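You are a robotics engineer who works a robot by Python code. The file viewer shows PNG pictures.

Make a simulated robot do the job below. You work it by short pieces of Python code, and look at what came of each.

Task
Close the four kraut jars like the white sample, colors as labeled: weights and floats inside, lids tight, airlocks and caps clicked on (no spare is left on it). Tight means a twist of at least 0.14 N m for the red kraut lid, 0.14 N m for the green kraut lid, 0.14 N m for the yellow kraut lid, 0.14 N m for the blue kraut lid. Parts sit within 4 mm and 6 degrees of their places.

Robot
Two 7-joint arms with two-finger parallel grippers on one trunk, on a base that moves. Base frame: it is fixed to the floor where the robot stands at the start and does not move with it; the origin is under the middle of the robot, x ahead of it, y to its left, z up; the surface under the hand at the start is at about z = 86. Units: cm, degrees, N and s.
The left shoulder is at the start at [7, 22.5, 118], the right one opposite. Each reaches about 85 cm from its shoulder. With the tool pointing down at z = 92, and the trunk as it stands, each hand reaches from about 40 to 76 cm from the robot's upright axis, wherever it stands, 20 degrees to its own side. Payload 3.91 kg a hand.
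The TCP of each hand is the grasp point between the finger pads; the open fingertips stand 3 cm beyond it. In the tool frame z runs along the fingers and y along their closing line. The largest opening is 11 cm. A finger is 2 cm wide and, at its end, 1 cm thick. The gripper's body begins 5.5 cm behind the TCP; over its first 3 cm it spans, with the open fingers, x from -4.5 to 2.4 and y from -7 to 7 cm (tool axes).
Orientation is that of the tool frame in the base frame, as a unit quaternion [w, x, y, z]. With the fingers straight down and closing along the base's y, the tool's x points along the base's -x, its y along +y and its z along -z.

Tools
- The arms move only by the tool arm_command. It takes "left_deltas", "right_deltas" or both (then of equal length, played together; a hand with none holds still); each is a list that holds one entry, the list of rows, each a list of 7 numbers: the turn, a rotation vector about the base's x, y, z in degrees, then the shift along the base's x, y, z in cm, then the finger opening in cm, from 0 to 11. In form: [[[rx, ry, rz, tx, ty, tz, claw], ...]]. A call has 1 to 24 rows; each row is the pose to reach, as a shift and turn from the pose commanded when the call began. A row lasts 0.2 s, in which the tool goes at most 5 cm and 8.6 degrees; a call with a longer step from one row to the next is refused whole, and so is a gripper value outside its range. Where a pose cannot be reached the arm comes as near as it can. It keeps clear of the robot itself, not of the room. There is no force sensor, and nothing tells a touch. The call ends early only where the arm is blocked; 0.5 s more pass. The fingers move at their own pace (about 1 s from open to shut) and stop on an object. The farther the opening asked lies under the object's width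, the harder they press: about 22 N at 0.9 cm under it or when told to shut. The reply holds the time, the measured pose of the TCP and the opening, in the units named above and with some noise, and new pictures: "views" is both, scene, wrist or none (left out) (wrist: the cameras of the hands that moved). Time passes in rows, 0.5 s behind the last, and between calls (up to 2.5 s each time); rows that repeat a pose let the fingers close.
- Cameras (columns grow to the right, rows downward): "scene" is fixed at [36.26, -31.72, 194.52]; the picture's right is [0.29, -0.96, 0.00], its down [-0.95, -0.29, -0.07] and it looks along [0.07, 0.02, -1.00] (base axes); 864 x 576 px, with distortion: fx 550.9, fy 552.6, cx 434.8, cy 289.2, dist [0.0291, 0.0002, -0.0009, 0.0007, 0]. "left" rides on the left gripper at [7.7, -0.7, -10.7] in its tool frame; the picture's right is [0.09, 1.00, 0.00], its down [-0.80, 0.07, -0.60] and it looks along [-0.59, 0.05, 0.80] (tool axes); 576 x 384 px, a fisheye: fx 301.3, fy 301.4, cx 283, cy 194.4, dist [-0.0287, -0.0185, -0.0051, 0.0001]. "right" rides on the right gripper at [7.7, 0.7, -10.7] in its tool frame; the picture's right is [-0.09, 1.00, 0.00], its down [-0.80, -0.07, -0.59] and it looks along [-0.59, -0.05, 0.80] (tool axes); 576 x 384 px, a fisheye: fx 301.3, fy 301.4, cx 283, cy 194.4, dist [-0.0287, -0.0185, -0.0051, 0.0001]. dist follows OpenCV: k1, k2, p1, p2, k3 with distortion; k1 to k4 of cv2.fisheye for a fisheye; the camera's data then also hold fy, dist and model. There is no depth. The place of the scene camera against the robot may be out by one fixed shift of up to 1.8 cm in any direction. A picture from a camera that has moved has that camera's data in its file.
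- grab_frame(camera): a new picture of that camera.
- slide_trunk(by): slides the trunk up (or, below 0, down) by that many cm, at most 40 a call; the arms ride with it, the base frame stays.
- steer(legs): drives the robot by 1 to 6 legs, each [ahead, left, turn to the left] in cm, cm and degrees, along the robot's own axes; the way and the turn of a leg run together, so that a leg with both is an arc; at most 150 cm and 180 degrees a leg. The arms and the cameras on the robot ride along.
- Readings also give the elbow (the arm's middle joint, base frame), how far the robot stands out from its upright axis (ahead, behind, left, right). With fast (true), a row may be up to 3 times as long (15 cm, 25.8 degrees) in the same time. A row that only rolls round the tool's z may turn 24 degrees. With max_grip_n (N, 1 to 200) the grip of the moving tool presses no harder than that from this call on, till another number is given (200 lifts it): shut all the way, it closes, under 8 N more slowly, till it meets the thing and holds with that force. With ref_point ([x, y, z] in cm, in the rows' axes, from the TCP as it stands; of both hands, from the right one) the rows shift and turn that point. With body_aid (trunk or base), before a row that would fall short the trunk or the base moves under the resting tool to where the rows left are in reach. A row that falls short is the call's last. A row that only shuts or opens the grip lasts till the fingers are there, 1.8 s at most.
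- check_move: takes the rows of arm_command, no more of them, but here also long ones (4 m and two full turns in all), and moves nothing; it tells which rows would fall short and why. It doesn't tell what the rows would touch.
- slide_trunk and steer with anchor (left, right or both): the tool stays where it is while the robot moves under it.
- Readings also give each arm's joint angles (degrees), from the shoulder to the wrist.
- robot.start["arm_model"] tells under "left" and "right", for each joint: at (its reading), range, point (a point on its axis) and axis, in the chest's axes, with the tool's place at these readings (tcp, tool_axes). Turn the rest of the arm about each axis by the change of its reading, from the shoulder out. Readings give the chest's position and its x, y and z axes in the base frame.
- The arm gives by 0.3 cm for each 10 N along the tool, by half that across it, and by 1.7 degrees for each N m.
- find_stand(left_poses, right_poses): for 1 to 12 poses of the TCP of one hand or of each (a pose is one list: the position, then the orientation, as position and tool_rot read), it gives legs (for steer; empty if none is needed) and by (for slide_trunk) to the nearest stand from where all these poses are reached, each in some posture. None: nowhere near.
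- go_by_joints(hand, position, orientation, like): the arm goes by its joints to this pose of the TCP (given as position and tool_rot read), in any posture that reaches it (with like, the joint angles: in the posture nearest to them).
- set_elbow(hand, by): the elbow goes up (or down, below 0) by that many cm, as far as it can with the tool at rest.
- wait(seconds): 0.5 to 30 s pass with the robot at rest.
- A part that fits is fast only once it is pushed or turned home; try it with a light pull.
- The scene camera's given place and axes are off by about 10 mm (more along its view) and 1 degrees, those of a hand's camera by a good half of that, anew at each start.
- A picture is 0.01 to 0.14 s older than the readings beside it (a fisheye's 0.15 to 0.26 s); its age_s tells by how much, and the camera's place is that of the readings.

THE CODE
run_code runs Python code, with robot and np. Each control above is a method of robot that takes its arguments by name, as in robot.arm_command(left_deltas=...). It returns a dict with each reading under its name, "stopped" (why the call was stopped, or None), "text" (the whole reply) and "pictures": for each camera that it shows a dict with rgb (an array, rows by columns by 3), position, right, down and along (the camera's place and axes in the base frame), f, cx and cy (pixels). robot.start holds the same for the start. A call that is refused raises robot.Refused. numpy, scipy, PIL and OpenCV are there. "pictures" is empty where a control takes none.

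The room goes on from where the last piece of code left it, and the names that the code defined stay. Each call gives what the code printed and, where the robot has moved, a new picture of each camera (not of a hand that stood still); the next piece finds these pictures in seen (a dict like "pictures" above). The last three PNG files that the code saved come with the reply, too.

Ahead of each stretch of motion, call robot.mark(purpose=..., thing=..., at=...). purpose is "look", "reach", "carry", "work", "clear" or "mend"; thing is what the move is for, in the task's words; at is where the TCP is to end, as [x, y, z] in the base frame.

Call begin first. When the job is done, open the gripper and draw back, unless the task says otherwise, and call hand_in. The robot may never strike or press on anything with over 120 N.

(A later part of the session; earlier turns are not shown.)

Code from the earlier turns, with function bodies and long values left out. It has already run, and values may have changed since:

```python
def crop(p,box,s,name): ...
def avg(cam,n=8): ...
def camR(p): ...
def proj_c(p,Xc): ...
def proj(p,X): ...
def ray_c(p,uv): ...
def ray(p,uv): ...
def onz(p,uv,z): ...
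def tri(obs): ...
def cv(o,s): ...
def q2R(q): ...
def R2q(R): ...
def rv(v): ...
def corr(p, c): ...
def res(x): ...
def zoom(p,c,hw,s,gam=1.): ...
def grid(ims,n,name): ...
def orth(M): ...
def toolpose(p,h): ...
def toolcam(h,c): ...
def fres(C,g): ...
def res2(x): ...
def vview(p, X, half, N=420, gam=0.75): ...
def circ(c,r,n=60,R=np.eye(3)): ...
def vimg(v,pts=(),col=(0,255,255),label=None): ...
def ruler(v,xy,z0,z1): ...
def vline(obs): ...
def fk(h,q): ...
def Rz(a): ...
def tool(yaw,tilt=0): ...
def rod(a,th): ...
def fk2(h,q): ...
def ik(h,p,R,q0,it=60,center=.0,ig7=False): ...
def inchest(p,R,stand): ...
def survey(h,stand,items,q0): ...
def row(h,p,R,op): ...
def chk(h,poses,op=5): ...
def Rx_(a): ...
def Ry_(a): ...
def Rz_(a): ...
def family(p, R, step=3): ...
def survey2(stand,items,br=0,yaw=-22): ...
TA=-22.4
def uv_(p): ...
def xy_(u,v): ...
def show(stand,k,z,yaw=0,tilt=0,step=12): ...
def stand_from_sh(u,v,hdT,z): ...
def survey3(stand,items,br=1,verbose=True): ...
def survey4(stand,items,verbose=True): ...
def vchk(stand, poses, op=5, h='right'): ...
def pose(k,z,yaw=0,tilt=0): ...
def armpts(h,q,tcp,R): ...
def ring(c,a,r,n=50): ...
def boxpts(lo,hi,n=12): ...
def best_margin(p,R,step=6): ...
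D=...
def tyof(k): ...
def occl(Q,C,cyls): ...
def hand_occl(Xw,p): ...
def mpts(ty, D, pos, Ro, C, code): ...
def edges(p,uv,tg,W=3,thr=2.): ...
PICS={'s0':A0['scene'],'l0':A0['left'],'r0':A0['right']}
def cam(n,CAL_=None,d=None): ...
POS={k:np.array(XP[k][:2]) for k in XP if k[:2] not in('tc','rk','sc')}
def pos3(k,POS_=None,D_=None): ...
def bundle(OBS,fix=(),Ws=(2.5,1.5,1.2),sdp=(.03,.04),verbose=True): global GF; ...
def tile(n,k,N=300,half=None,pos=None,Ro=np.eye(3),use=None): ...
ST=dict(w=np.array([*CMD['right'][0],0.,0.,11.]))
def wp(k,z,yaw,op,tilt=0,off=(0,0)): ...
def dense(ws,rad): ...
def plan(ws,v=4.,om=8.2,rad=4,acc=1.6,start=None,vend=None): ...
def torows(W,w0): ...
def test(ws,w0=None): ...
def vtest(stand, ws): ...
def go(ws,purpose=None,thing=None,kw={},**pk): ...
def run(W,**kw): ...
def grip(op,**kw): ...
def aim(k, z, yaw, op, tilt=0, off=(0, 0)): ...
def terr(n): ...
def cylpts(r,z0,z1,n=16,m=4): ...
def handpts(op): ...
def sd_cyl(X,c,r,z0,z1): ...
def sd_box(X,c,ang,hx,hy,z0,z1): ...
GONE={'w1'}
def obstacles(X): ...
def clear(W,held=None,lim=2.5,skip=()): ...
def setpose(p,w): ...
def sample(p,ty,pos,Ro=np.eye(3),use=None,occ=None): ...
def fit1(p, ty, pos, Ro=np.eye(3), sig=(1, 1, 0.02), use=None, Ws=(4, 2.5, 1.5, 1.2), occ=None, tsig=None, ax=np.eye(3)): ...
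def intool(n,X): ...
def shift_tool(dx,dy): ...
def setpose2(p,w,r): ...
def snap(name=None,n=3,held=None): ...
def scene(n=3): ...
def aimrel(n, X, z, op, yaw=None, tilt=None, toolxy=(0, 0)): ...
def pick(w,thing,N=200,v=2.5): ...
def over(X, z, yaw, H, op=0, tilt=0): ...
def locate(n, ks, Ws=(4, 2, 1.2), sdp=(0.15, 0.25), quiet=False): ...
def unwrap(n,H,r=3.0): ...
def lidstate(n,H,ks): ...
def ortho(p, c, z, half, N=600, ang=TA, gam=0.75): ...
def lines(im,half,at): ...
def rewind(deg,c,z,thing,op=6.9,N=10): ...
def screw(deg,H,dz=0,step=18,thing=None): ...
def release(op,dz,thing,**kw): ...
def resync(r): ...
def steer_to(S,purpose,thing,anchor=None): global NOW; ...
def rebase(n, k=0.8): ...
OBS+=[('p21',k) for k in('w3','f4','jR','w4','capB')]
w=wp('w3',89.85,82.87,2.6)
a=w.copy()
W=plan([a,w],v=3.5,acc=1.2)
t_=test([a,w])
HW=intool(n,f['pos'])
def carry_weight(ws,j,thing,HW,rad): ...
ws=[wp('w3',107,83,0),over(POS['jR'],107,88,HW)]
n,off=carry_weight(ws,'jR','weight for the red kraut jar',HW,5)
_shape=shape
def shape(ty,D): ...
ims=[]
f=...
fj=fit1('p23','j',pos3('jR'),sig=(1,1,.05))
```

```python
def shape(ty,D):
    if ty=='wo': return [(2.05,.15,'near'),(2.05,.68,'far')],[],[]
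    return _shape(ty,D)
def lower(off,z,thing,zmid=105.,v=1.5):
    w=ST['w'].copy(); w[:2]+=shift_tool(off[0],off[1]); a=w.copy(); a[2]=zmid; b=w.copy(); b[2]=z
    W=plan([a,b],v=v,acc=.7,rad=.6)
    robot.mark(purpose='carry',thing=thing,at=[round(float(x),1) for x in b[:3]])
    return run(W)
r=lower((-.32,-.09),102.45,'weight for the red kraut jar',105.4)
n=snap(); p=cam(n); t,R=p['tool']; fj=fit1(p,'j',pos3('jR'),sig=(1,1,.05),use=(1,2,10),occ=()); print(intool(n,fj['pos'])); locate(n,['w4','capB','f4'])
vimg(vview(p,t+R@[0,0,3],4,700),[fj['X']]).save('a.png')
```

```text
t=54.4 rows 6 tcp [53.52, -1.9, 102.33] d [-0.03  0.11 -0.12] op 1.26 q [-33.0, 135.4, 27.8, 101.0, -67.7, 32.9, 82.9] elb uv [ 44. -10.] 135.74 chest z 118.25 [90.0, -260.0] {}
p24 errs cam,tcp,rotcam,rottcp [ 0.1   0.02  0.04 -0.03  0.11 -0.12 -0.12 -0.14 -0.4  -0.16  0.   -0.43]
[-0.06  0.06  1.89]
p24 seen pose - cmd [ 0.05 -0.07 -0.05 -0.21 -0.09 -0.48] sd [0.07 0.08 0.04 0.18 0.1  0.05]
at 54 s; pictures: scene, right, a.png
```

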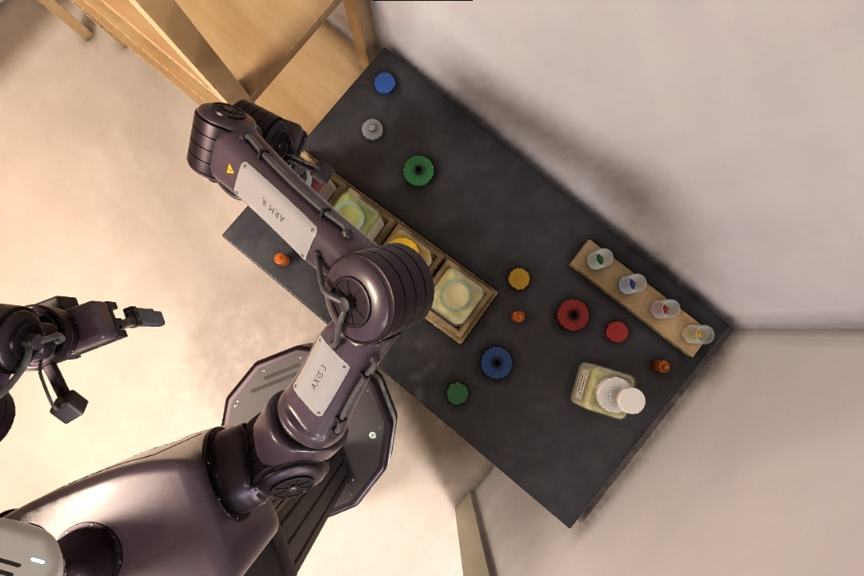

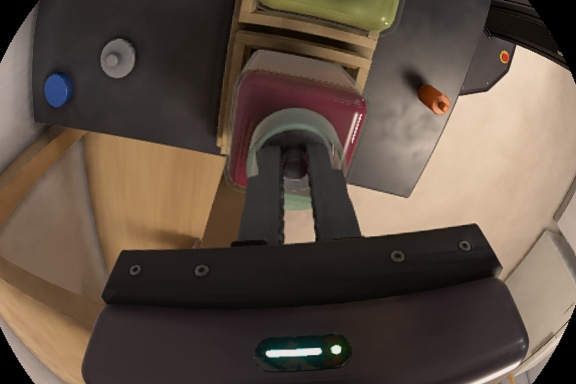

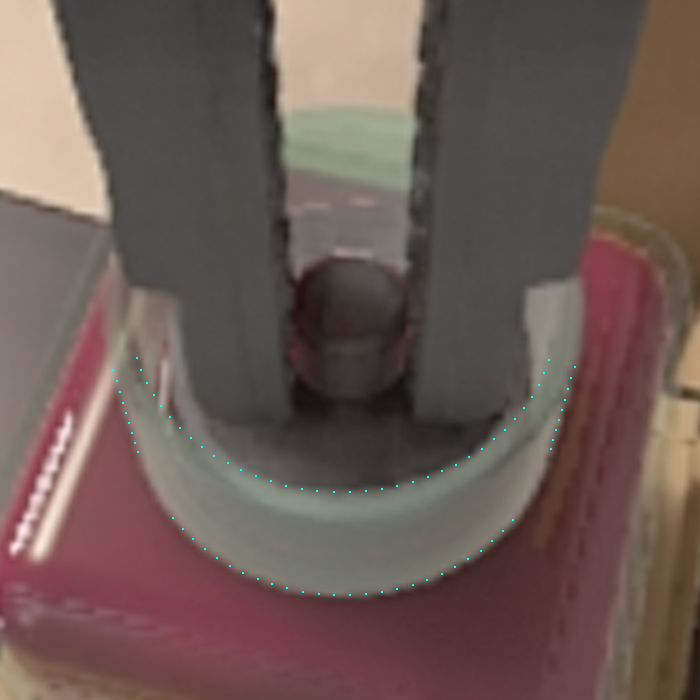

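```python
def leave_and_reach(op,ws,rad,thing0,thing1,lift=4.2,**pk):
    w=ST['w'].copy(); w[5]=op; a=w.copy(); a[2]+=lift; ws=[a]+ws; rad=[1.2]+list(rad)
    W=plan(ws,rad=rad,start=w,**pk); clear(W); t_=test(ws); print(t_)
    if not t_.startswith('every'): return False
    robot.mark(purpose='clear',thing=thing0,at=[round(float(x),1) for x in w[:3]]); grip(op)
    go(ws,'reach',thing1,rad=rad,**pk); return True
ok=leave_and_reach(1.85,[wp('w4',105,105,3.0,off=(-1.5,.5)),wp('w4',96,110,3.0)],[7],'weight for the red kraut jar','weight for the green kraut jar')
if ok:
    n=snap(); f=fit1(n,'w',pos3('w4'),sig=(1,1,.05)); print('w4 in tool',intool(n,f['pos'])); locate(n,['w4','capB','lidG','jG'])
    grid([tile(n,k,450) for k in('w4','capB','lidG')],3,'a.png')
```

```text
rows 10 clearances {'finger-jR': (-1.1, 0.0)}
every row is in reach
t=55.1 rows 1 tcp [53.52, -1.95, 102.37] d [-0.03  0.06 -0.08] op 1.86 q [-32.9, 135.4, 27.7, 101.0, -67.8, 33.0, 82.8] elb uv [ 44. -10.] 135.74 chest z 118.25 [90.0, -260.0] {}
t=58.2 rows 10 tcp [69.73, -9.16, 96.02] d [-0.06  0.18  0.02] op 2.99 q [-55.4, 141.1, 16.9, 61.7, -55.8, 45.7, 38.9] elb uv [46. -3.] 130.29 chest z 118.31 [150.0, -220.0] {}
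p25 errs cam,tcp,rotcam,rottcp [ 0.04  0.09  0.17 -0.06  0.18  0.02  0.13  0.24 -0.23  0.2   0.28 -0.21]
w4 in tool [ 0.01 -0.04 10.07]
p25 seen pose - cmd [ 0.02 -0.07  0.09  0.15  0.25 -0.33] sd [0.03 0.04 0.02 0.11 0.08 0.05]
at 58 s; pictures: scene, right, a.png
```

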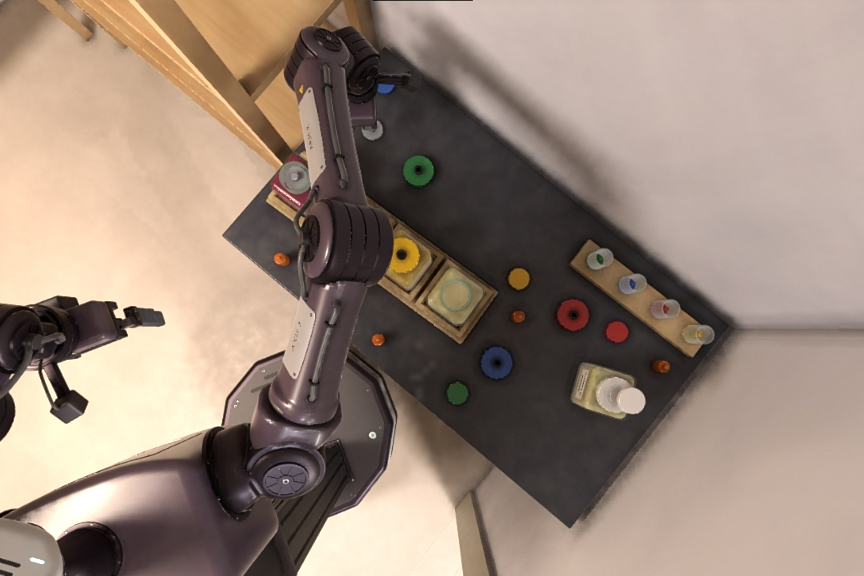

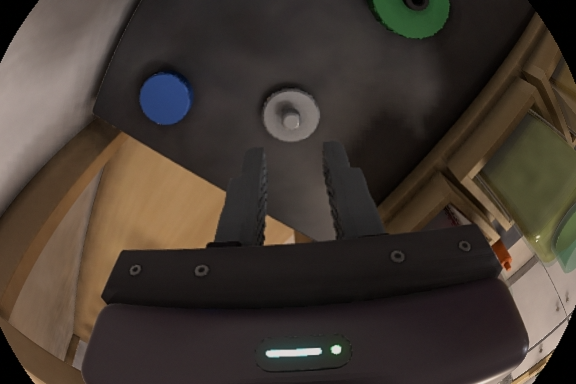

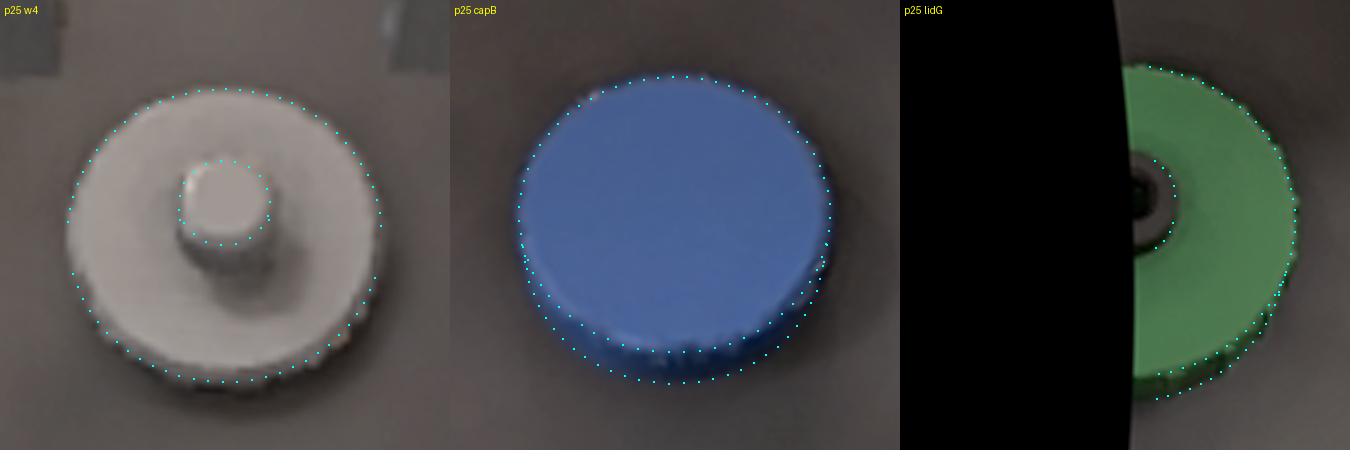

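```python
OBS+=[('p25',k) for k in('w4','capB','lidG')]+[('p23',k) for k in('w4','capB','f4','jR')]+[('p22','f4')]
def carry_weight(ws,j,thing,HW,rad):
    W=plan(ws,rad=rad); clear(W,cylpts(2.15,2.2,3.8)); t_=test(ws); print(t_)
    if not t_.startswith('every'): return None,None
    r=go(ws,'carry',thing,rad=rad)
    n=snap(held=[(2.3,2.9,3.9)]); p=cam(n); t,R=p['tool']
    f=fit1(p,'wo',t+R@HW,occ=(),sig=(.3,.3,.02),Ws=(2,1.5,1.2)); fj=fit1(p,'j',pos3(j),sig=(1,1,.08))
    a,b=intool(n,f['pos']),intool(n,fj['pos']); print('weight',a,'jar',b,fj['n'],fj['med'],'offset',b-a)
    vimg(vview(p,t+R@[0,0,5],4,800),[f['X'],fj['X']]).save('a.png'); return n,b-a
w=ST['w'].copy(); w[:2]+=shift_tool(.02,-.04); w[2]=89.8; w[5]=2.6
r=pick(w,'weight for the green kraut jar',20)
if 1.1<ST['op']<1.5:
    GONE.add('w4'); HW=np.array([0,0,3.85])
    ws=[wp('w4',107,115,0),over(POS['jG'],107,150,HW)]
    n,off=carry_weight(ws,'jG','weight for the green kraut jar',HW,7)
```

```text
t=60.3 rows 6 tcp [69.89, -9.15, 89.73] d [ 0.06  0.19 -0.07] op 1.27 q [-63.7, 139.8, 19.7, 60.5, -49.9, 41.5, 42.2] elb uv [47. -2.] 127.0 chest z 118.31 [130.0, -230.0] {}
rows 12 clearances {'finger-table': (0.8, 0.0), 'held-table': (-0.0, 0.0)}
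every row is in reach
t=63.1 rows 12 tcp [49.82, -12.77, 106.89] d [-0.02  0.12 -0.11] op 1.26 q [-0.3, 130.1, 3.5, 115.0, -72.6, 37.0, 11.2] elb uv [ 41. -21.] 137.52 chest z 118.13 [160.0, -190.0] {}
p26 errs cam,tcp,rotcam,rottcp [ 0.02  0.06  0.13 -0.02  0.12 -0.11  0.25 -0.03 -0.02  0.25  0.05 -0.02]
weight [-0.01 -0.01  3.85] jar [-0.15  0.11  6.55] 76 0.1715767601387359 offset [-0.14  0.12  2.7 ]
at 63 s; pictures: scene, right, a.png
```

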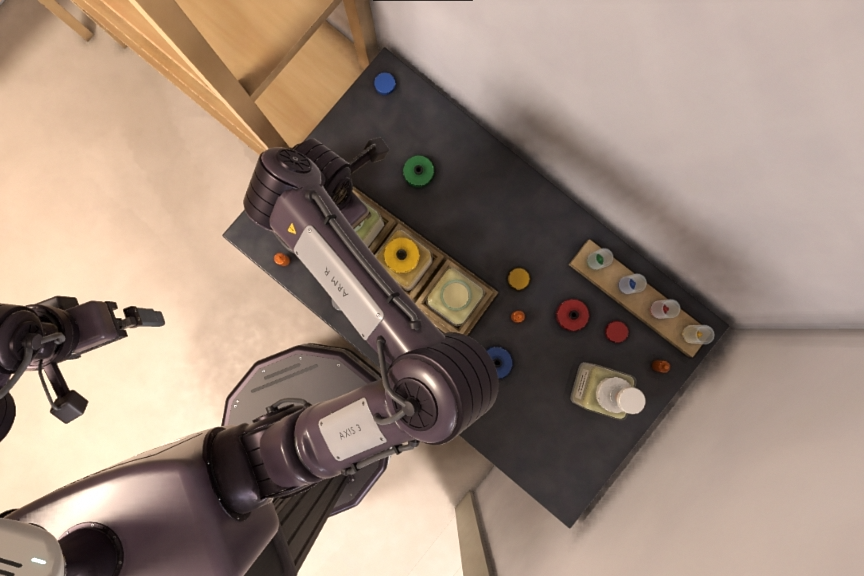

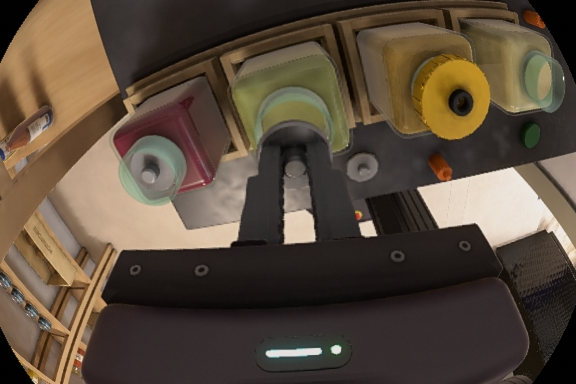

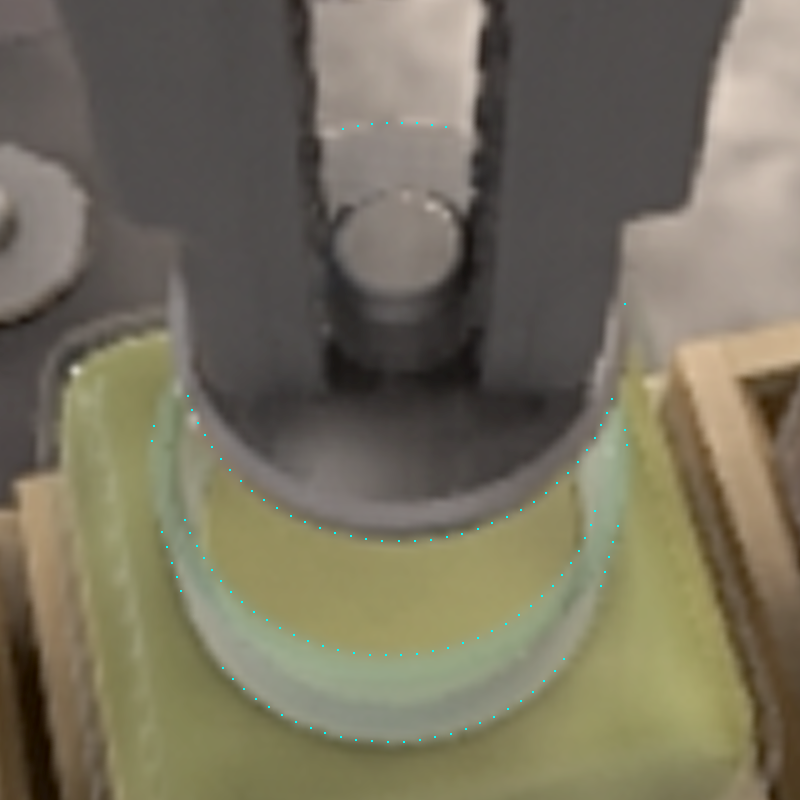

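```python
r=lower((-.13,.12),102.42,'weight for the green kraut jar',105.4)
n=snap(); p=cam(n); t,R=p['tool']; fj=fit1(p,'j',pos3('jG'),sig=(1,1,.05),use=(1,2,10),occ=()); print(intool(n,fj['pos']))
a=vimg(vview(p,t+R@[0,0,3],4,600),[fj['X']])
locate('p26',['w2','f3','capG','f1',('jR',(0,2,10)),('jB',(0,2,10))])
grid([a,tile('p26','w3',600,3.5,pos=np.r_[POS['jR'],98.55])],2,'a.png')
```

```text
t=64.6 rows 6 tcp [49.55, -12.75, 102.39] d [-0.11  0.18 -0.03] op 1.26 q [-3.3, 126.1, 1.5, 117.8, -69.0, 30.1, 14.2] elb uv [ 43. -21.] 135.61 chest z 118.13 [160.0, -190.0] {}
p27 errs cam,tcp,rotcam,rottcp [-0.03  0.11  0.29 -0.11  0.18 -0.03  0.24 -0.15 -0.06  0.22 -0.06 -0.13]
[ 0.16 -0.1   2.02]
p26 seen pose - cmd [ 0.16  0.01 -0.02  0.17 -0.03 -0.14] sd [0.04 0.02 0.03 0.06 0.07 0.03]
at 65 s; pictures: scene, right, a.png
```

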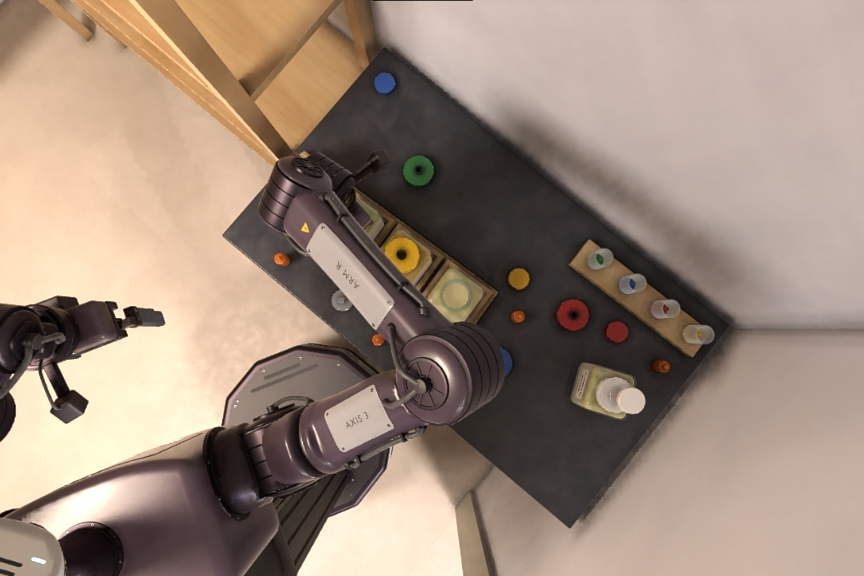

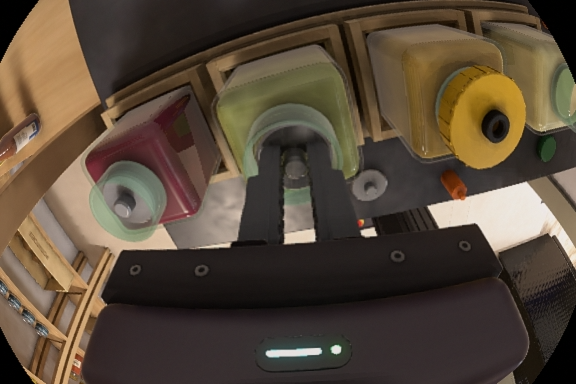

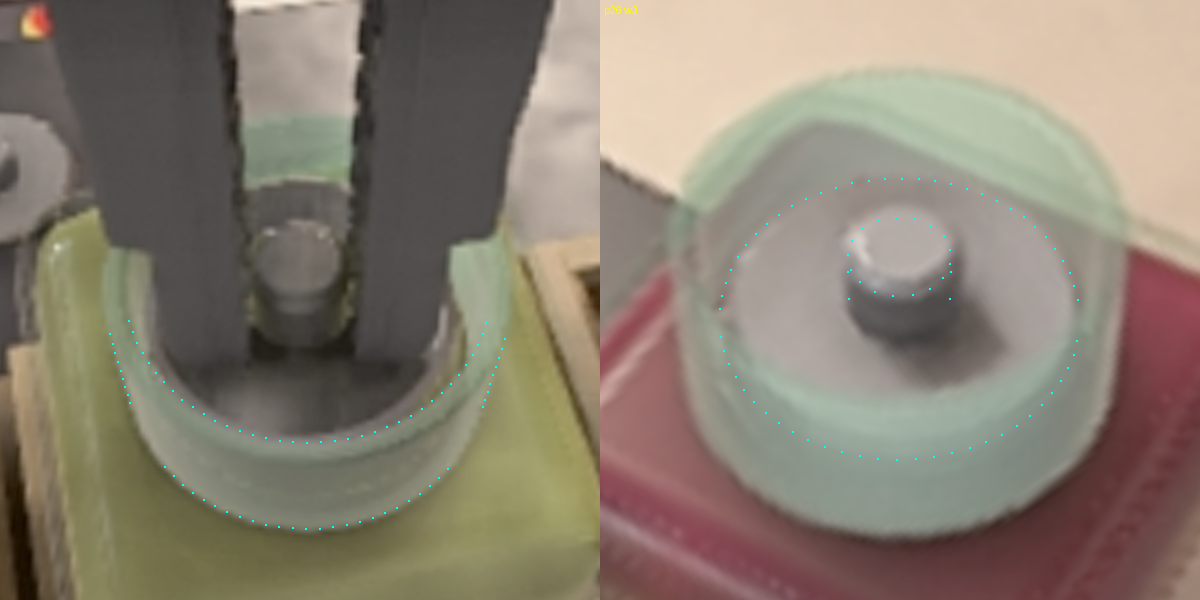

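```python
ok=leave_and_reach(1.85,[wp('lidG',104.5,205,7.4,off=(-1.5,.8)),wp('lidG',95.5,232,7.4)],[7],'weight for the green kraut jar','green kraut lid')
if ok:
    n=snap(); f=fit1(n,'lid',pos3('lidG'),sig=(1,1,.1)); off=intool(n,f['pos']); print('lid in tool',off,f['med'])
    grid([vimg(vview(cam(n),f['pos']+[0,0,1],4,500),[f['X']])],1,'a.png')
```

```text
rows 14 clearances {'finger-jG': (-1.1, 0.0)}
every row is in reach
t=65.6 rows 1 tcp [49.53, -12.78, 102.39] d [-0.13  0.15 -0.03] op 1.85 q [-3.0, 126.0, 1.4, 117.9, -69.0, 30.1, 14.1] elb uv [ 43. -21.] 135.36 chest z 118.13 [160.0, -190.0] {}
t=69.0 rows 14 tcp [64.32, -20.64, 95.53] d [-0.06  0.03  0.03] op 7.36 q [-30.1, 133.0, -9.2, 85.4, -44.5, 39.5, -81.7] elb uv [ 45. -12.] 134.09 chest z 118.21 [270.0, -110.0] {}
p28 errs cam,tcp,rotcam,rottcp [-0.14  0.2   0.16 -0.06  0.03  0.03  0.31  0.05 -0.06  0.15 -0.05 -0.15]
lid in tool [-0.11  0.17  9.57] 0.24087791603032396
at 69 s; pictures: scene, right, a.png
```

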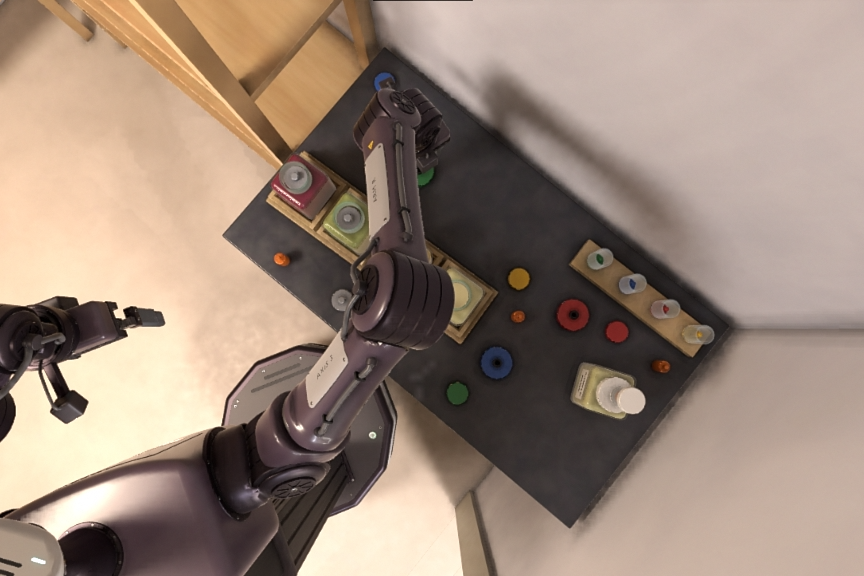

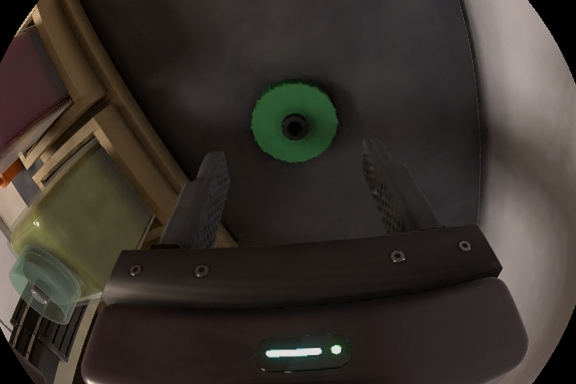

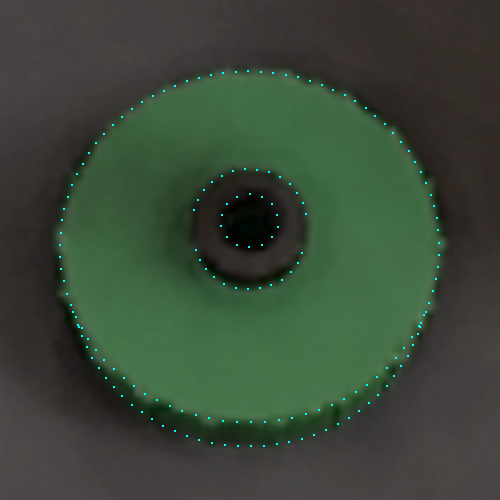

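```python
def pick_lid(off,thing,z=89.2):
    w=ST['w'].copy(); w[:2]+=shift_tool(off[0],off[1]); w[2]=z; w[5]=7.2
    r=pick(w,thing,10)
    n=snap(); p=cam(n); t,R=p['tool']; f=fit1(p,'lid',t+R@[0,0,3.2],sig=(.5,.5,.2)); H=intool(n,f['pos']); print('lid in tool',H,f['med']); return H
def carry_lid(ws,j,thing,H,rad):
    W=plan(ws,rad=rad); clear(W,cylpts(3,1,3.2)); t_=test(ws); print(t_)
    if not t_.startswith('every'): return None,None,None
    r=go(ws,'carry',thing,rad=rad)
    n=snap(held=[(3.2,1.5,3.35)]); p=cam(n); t,R=p['tool']
    f=fit1(p,'lid',t+R@H,sig=(.5,.5,.05),occ=()); fj=fit1(p,'j',pos3(j),sig=(1,1,.03),use=(2,)); a,b=intool(n,f['pos']),intool(n,fj['pos'])
    print('lid',a,'jar',b,fj['n'],fj['med'],'offset',b-a,'predicted jar',intool(n,pos3(j)))
    vimg(vview(p,t+R@[0,0,4.5],5,800),[f['X'],fj['X']]).save('a.png'); return n,a,b-a
H=pick_lid(off,'green kraut lid')
if 5.6<ST['op']<6.1:
    GONE.add('lidG')
    ws=[wp('lidG',106.8,255,0),over(POS['jG'],106.7,325,H)]
    n,H,off=carry_lid(ws,'jG','green kraut lid',H,7)
```

```text
t=71.3 rows 6 tcp [64.33, -20.74, 89.1] d [-0.11  0.12 -0.1 ] op 5.89 q [-40.0, 129.7, -5.9, 83.3, -39.3, 34.6, -79.7] elb uv [ 47. -11.] 131.35 chest z 118.21 [270.0, -110.0] {}
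p29 errs cam,tcp,rotcam,rottcp [-0.05  0.23  0.05 -0.11  0.12 -0.1   0.01  0.17 -0.09 -0.1   0.21 -0.3 ]
lid in tool [ 0.03 -0.01  3.17] 0.3313320634524498
rows 15 clearances {'finger-table': (0.2, 0.0), 'held-table': (-0.0, 0.0)}
every row is in reach
t=74.8 rows 15 tcp [49.88, -12.77, 106.56] d [ 0.01  0.14 -0.14] op 5.88 q [-0.4, 135.2, -0.7, 116.0, -65.3, 39.3, -161.4] elb uv [ 40. -20.] 139.3 chest z 118.27 [330.0, -10.0] {}
p30 errs cam,tcp,rotcam,rottcp [-0.12  0.19  0.05  0.01  0.14 -0.14  0.06  0.35  0.06 -0.01  0.36  0.09]
lid [0.04 0.   3.15] jar [-0.14 -0.11  6.16] 26 0.058829357550066866 offset [-0.17 -0.11  3.01] predicted jar [-0.1  -0.07  6.16]
at 75 s; pictures: scene, right, a.png
```

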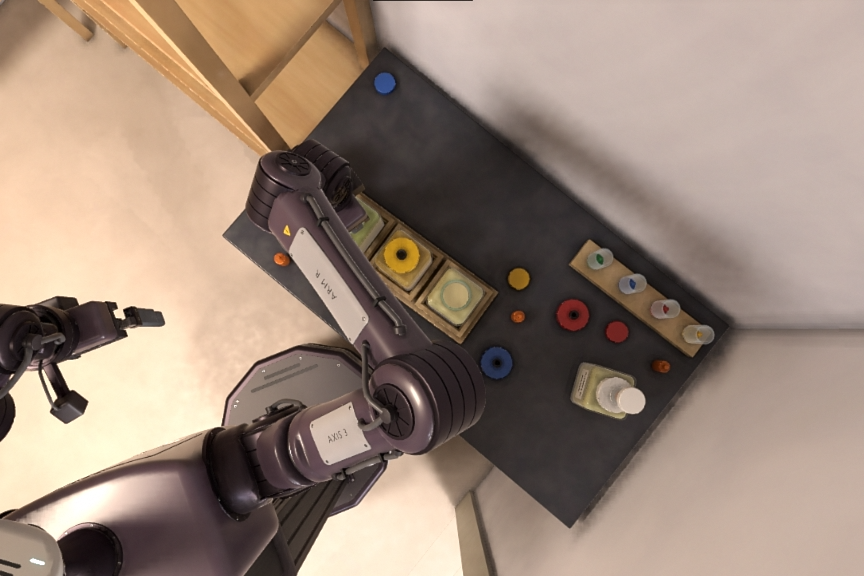

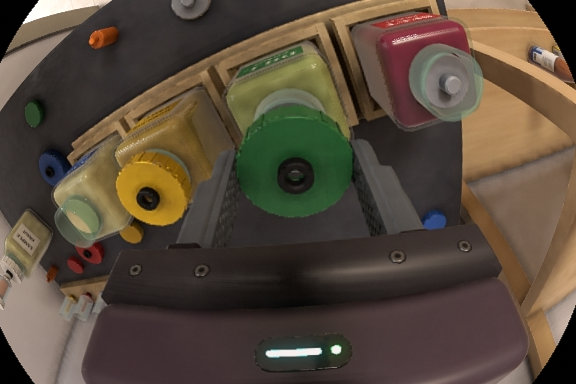

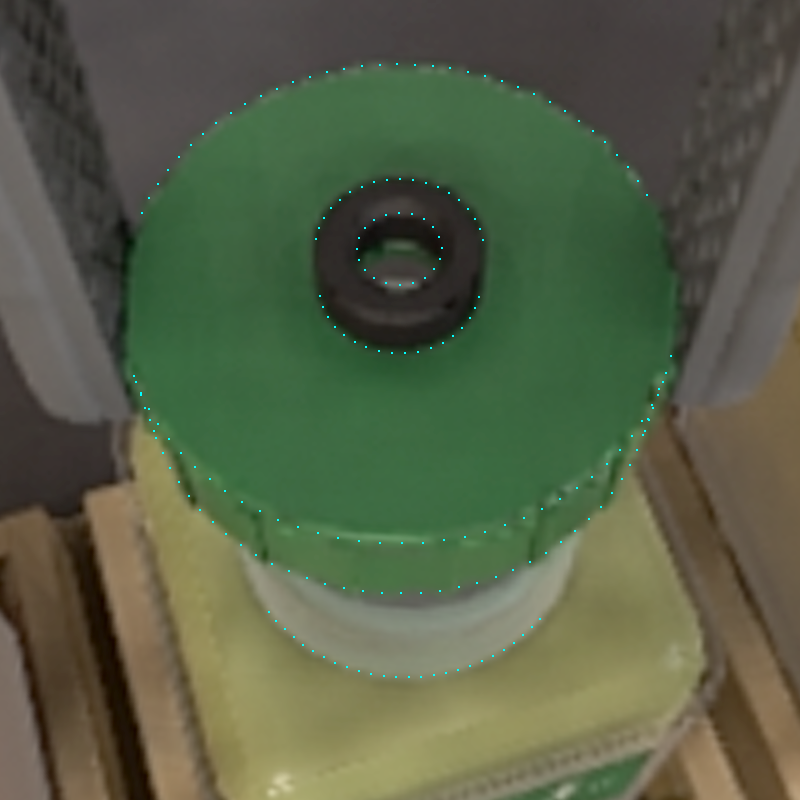

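```python
r=lower((-.14,-.09),102.8,'green kraut lid',105.2,v=1.3)
ksG=['w2','f3','f4','capG','lidB','capB','capY','lidR','capR','f1',('jR',(0,2,10)),('jB',(0,1,2,10))]
n0=snap(held=[(3.25,1.4,3.3)]); H0=lidstate(n0,H,ksG); print(POS['jG'])
p=cam(n0); t,R=p['tool']; vimg(vview(p,t+R@[0,0,3.5],5,700),[]).save('a.png')
```

```text
t=76.1 rows 5 tcp [49.76, -12.94, 102.95] d [-0.17  0.12  0.15] op 5.9 q [-3.0, 132.1, -2.4, 117.8, -62.2, 33.6, -159.4] elb uv [ 41. -20.] 138.03 chest z 118.27 [330.0, -20.0] {}
p31 errs cam,tcp,rotcam,rottcp [-0.15  0.18  0.25 -0.17  0.12  0.15  0.13  0.1  -0.05  0.22 -0.07 -0.06]
p31 seen pose - cmd [-0.15  0.17  0.39  0.08  0.26 -0.15] sd [0.03 0.02 0.02 0.06 0.04 0.03]
lid in tool [ 0.21 -0.    2.94] world [ 49.59 -12.77 100.25]
[ 49.84 -12.89]
at 76 s; pictures: scene, right, a.png
```

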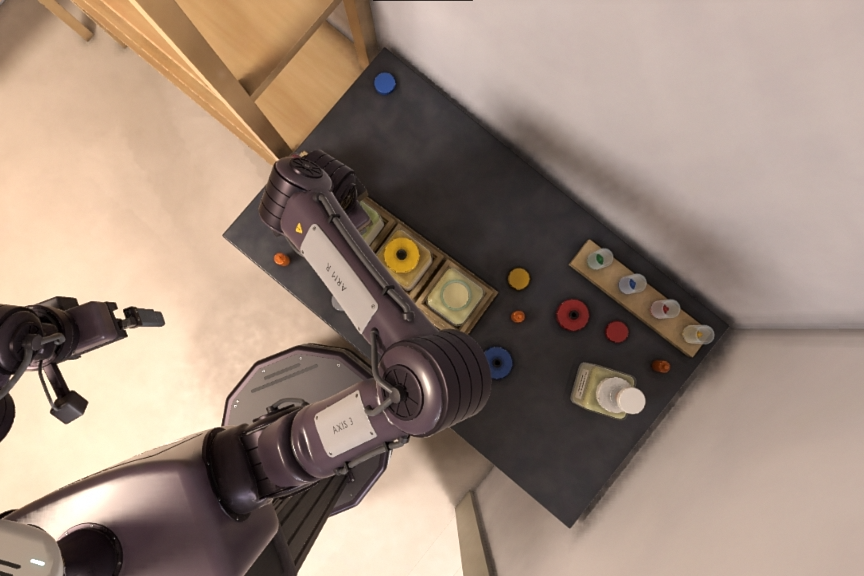

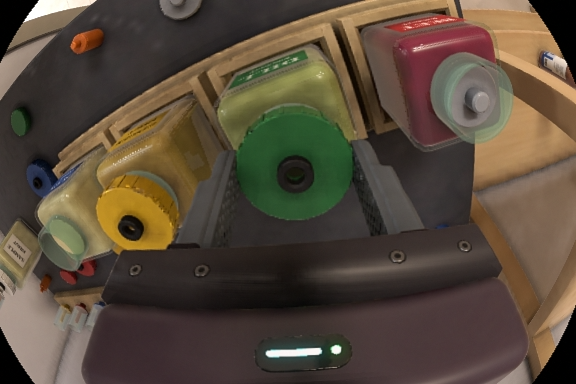

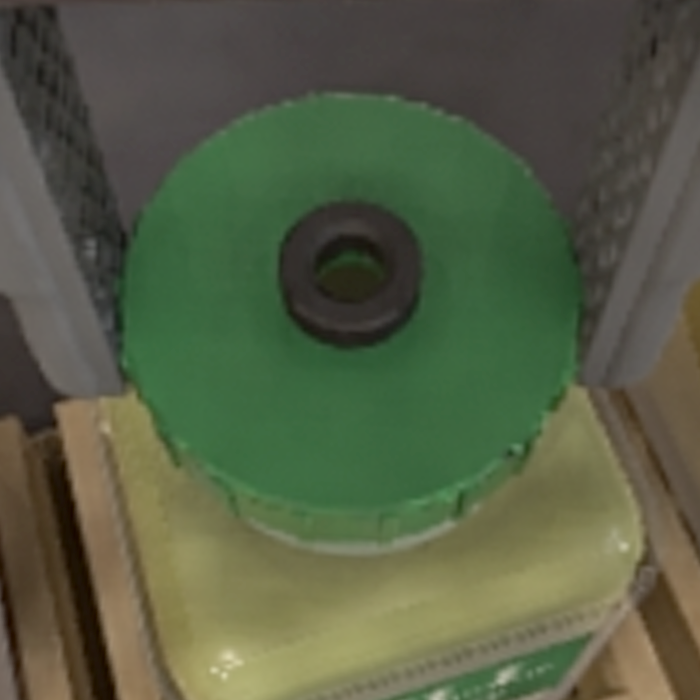

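```python
ims=[]
for m in('p12','p30',n0):
    p=cam(m); t,R=p['tool']; f=fit1(p,'lid',t+R@[0,0,3.1],sig=(.5,.5,.5),occ=(),tsig=15,Ws=(5,3,2,1.5,1.2))
    print(m,'in tool',intool(m,f['pos']),'axis in tool',np.degrees(R.T@f['R'][:,2])[:2],'world',f['pos'],'top',f['pos']+f['R']@[0,0,1.5],f['sd'],f['med'])
    ims.append(vimg(vview(p,t+R@[0,0,3],4.2,500),[f['X']]))
p=cam(n0); t,R=p['tool']; print('jar in tool',intool(n0,pos3('jG')))
fj=fit1(p,'j',pos3('jG'),sig=(.3,.3,.03),use=(2,),occ=[(f['pos'],f['R'],[(3.05,0,1.5)])],Ws=(2,1.5)); print(intool(n0,fj['pos']),fj['n'])
grid(ims,3,'a.png'); vimg(vview(p,t+R@[2,0,3.5],3,900),[circ(pos3('jG')-[0,0,D['hj']],D['rj'])]).save('b.png')
```

```text
p12 in tool [-0.2  -0.01  3.05] axis in tool [-0.13 -0.11] world [ 46.13 -23.76  99.91] top [ 46.13 -23.75 101.41] [0.02 0.02 0.03 0.45 0.48] 0.31449591770027446
p30 in tool [ 0.07 -0.01  3.1 ] axis in tool [-0.33  0.58] world [ 49.75 -12.74 103.56] top [ 49.77 -12.74 105.06] [0.02 0.02 0.04 0.5  0.47] 0.31042095512345885
p31 in tool [ 0.03 -0.    3.01] axis in tool [5.52 0.04] world [ 49.74 -12.88 100.19] top [ 49.63 -12.79 101.68] [0.02 0.02 0.03 0.51 0.53] 0.32582959155377933
jar in tool [-0.06  0.04  2.69]
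[-0.02 -0.06  2.69] 15
at 76 s; pictures: a.png, b.png
```

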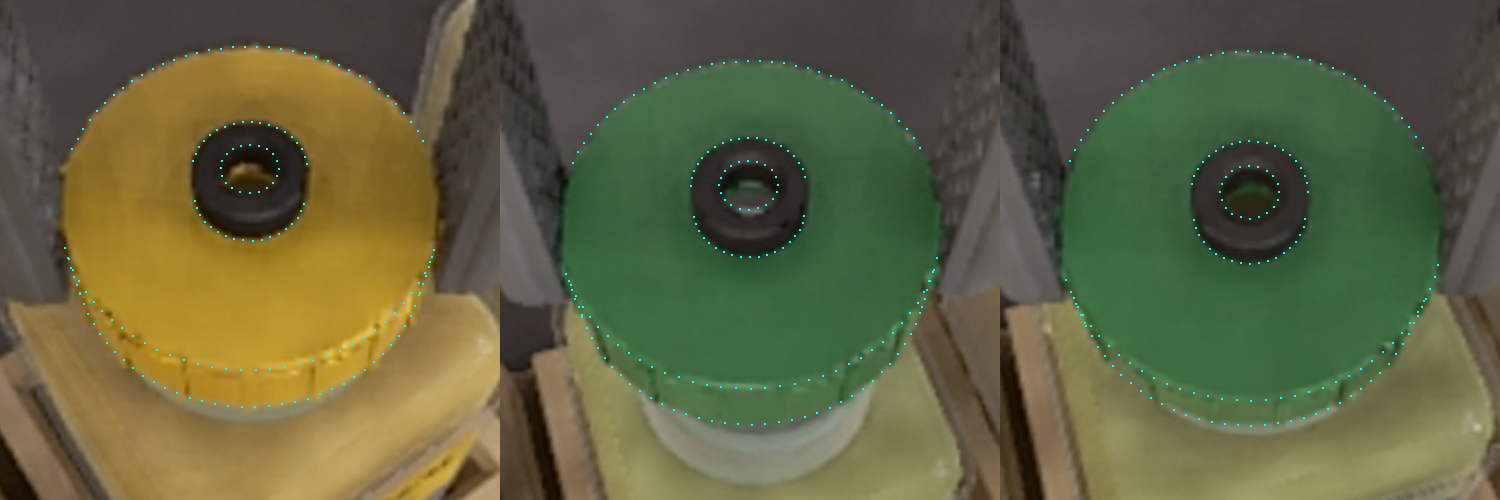

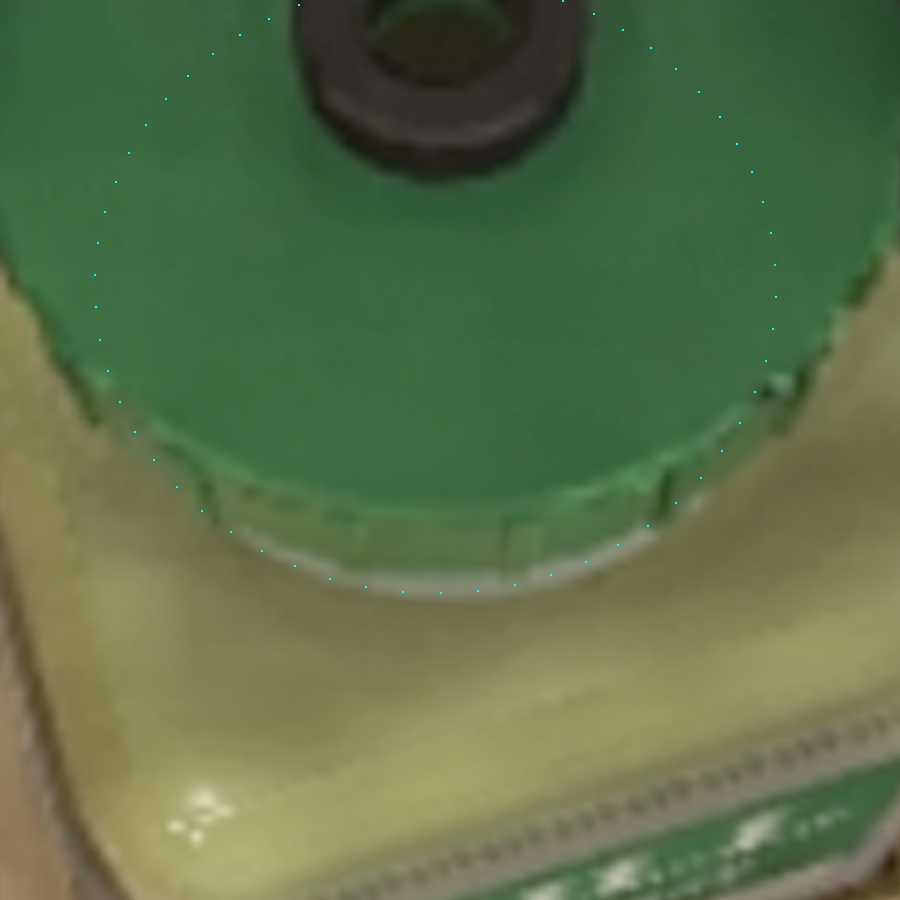

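```python
def lidpose(m,H,ks,show=True):
    locate(m,ks); p=cam(m); t,R=p['tool']; f=fit1(p,'lid',t+R@H,sig=(.5,.5,.5),occ=(),tsig=15,Ws=(5,3,2,1.5,1.2)); H=intool(m,f['pos'])
    print(m,'lid in tool',H,'tilt in tool',np.degrees(R.T@f['R'][:,2])[:2],'world',f['pos'],'med %.2f'%f['med']); PICS[m]['H']=H
    if show: vimg(vview(p,t+R@[0,0,3.3],4.6,600),[f['X']]).save('a.png')
    return H
w=ST['w'].copy(); a=w.copy(); a[2]+=.33; a[:2]+=shift_tool(-.06,0); b=a.copy(); b[:2]+=shift_tool(-.11,0); c=b.copy(); c[2]-=.2; d=b.copy(); d[2]=102.82
robot.mark(purpose='mend',thing='green kraut lid',at=[round(float(x),1) for x in d[:3]])
r=run([a,b,c,d])
n0=snap(held=[(3.25,1.4,3.3)]); H0=lidpose(n0,H,ksG)
```

```text
t=77.3 rows 4 tcp [49.81, -12.97, 102.96] d [-0.26  0.19  0.14] op 5.91 q [-3.0, 132.0, -2.7, 117.6, -62.2, 33.6, -159.7] elb uv [ 41. -20.] 138.03 chest z 118.17 [330.0, -20.0] {}
p32 errs cam,tcp,rotcam,rottcp [-0.23  0.25  0.24 -0.26  0.19  0.14  0.15  0.09 -0.04  0.22 -0.07 -0.06]
p32 seen pose - cmd [-0.24  0.19  0.15  0.29  0.3  -0.16] sd [0.03 0.02 0.02 0.06 0.04 0.03]
p32 lid in tool [ 0.   -0.    3.04] tilt in tool [0.1  0.11] world [ 49.82 -12.95  99.93] med 0.31
at 77 s; pictures: scene, a.png
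```

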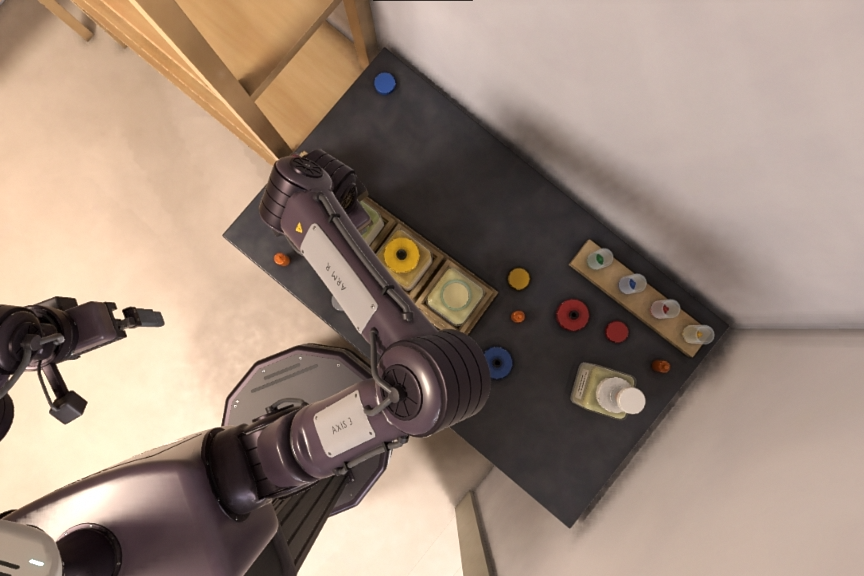

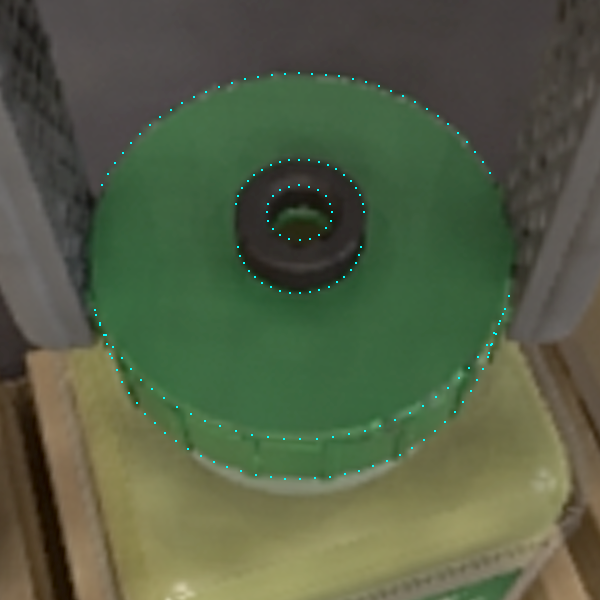

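```python
def screw(deg,H,dz=0,step=21,thing=None,c1=None):
    w0=ST['w'].copy(); c=w0[:2]+(tool(w0[3])@H)[:2]; n=int(np.ceil(deg/step-.8))+2
    sp=np.ones(n); sp[0]=.5; sp[-2]=.55; sp[-1]=.12; f=np.cumsum(sp)/sp.sum(); c1=c if c1 is None else np.array(c1)
    W=[over(c+(c1-c)*min(1,(i+1)/5),w0[2]+dz*x,w0[3]-deg*x,H,w0[5]) for i,x in enumerate(f)]
    if thing: robot.mark(purpose='work',thing=thing,at=[round(float(x),1) for x in W[-1][:3]])
    return W
W=screw(326,H0,-.3,thing='green kraut lid',c1=(49.9,-13.03)); t_=test([W[5],W[11],W[-1]]); print(t_)
if t_.startswith('every'):
    r=run(W)
    n1=snap(held=[(3.25,1.4,3.3)]); H1=lidpose(n1,H0,ksG)
    grid([unwrap(n0,H0),unwrap(n1,H1)],1,'b.png')
```

```text
every row is in reach
t=81.0 rows 17 tcp [49.83, -12.83, 102.5] d [-0.07  0.2  -0.02] op 5.91 q [-4.1, 125.4, 2.5, 117.0, -70.1, 29.6, 164.6] elb uv [ 43. -21.] 135.2 chest z 118.22 [10.0, -340.0] {}
p33 errs cam,tcp,rotcam,rottcp [ 0.01  0.12  0.12 -0.07  0.2  -0.02 -0.13 -0.12 -0.29 -0.23 -0.23 -0.15]
p33 seen pose - cmd [-0.02  0.16 -0.02  0.02  0.03  0.07] sd [0.05 0.05 0.03 0.14 0.08 0.05]
p33 lid in tool [-0.01 -0.01  3.02] tilt in tool [-0.58  0.44] world [ 49.89 -12.88  99.48] med 0.36
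at 81 s; pictures: scene, right, a.png, b.png
```

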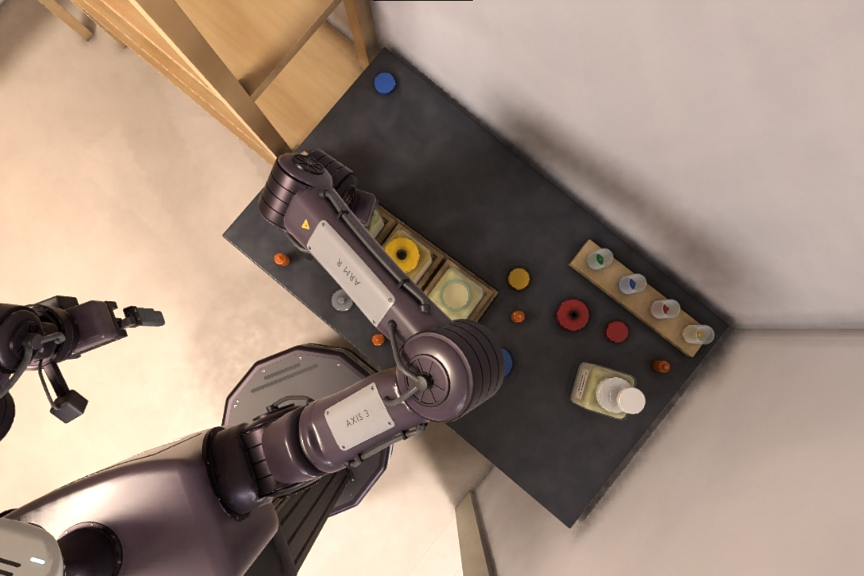

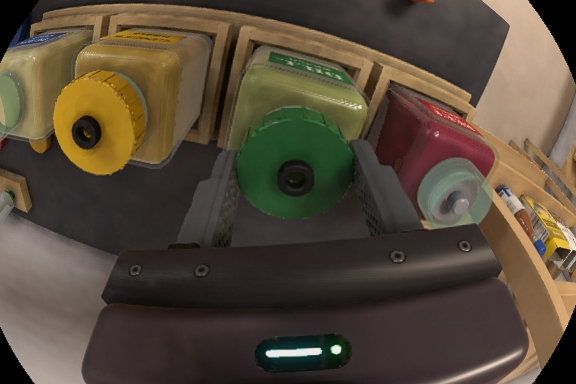

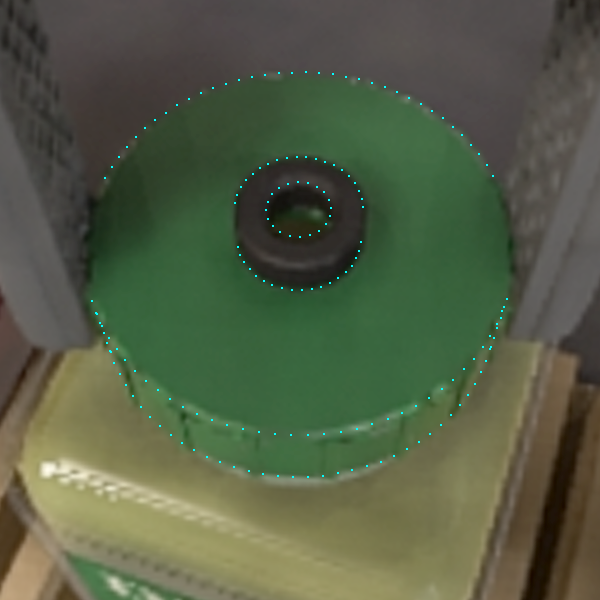

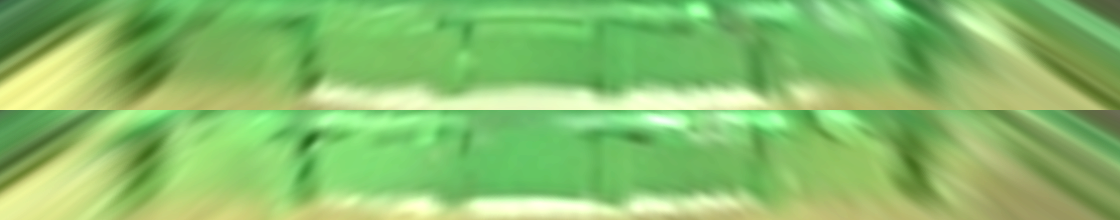

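```python
r=rewind(270,(49.88,-13.0),102.55,'green kraut lid')
n2=snap(held=[(3.25,1.4,3.3)]); H2=lidpose(n2,H1,ksG,False)
r=run(screw(215,H2*[1,1,1],-.13,thing='green kraut lid',step=20))
n3=snap(held=[(3.25,1.4,3.3)]); H3=lidpose(n3,H2,ksG)
grid([unwrap(n2,H2),unwrap(n3,H3)],1,'b.png')
grid([lines(ortho(cam(m),POS['jG'],97.3,7,500,TA+3.9),7,(-4,4)) for m in(n1,n3)],2,'c.png')
```

```text
t=85.7 rows 15 tcp [49.77, -12.93, 102.45] d [-0.11  0.07 -0.1 ] op 5.91 q [-3.4, 132.2, -2.7, 118.1, -61.5, 33.1, -102.8] elb uv [ 41. -20.] 137.86 chest z 118.13 [280.0, -70.0] {}
p34 errs cam,tcp,rotcam,rottcp [-0.04  0.23  0.02 -0.11  0.07 -0.1   0.1   0.12 -0.28  0.16 -0.   -0.13]
p34 seen pose - cmd [-0.14  0.1  -0.1   0.31 -0.12 -0.22] sd [0.08 0.07 0.03 0.15 0.11 0.05]
p34 lid in tool [-0.12  0.01  2.97] tilt in tool [ 0.03 -0.62] world [ 49.75 -13.    99.48] med 0.34
t=88.8 rows 12 tcp [49.74, -13.1, 102.33] d [-0.08  0.12 -0.09] op 5.84 q [-4.2, 124.7, 2.6, 117.1, -70.9, 29.2, 109.1] elb uv [ 43. -21.] 135.13 chest z 118.27 [60.0, -290.0] {}
p35 errs cam,tcp,rotcam,rottcp [-0.13  0.09  0.09 -0.08  0.12 -0.09 -0.44  0.05 -0.09 -0.36  0.2  -0.15]
p35 seen pose - cmd [-0.16  0.07 -0.12 -0.41  0.19  0.13] sd [0.09 0.1  0.06 0.17 0.16 0.14]
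p35 lid in tool [-0.39 -0.01  2.96] tilt in tool [-0.08 -0.03] world [ 49.89 -12.86  99.34] med 0.31
at 89 s; pictures: scene, right, a.png, b.png, c.png
```

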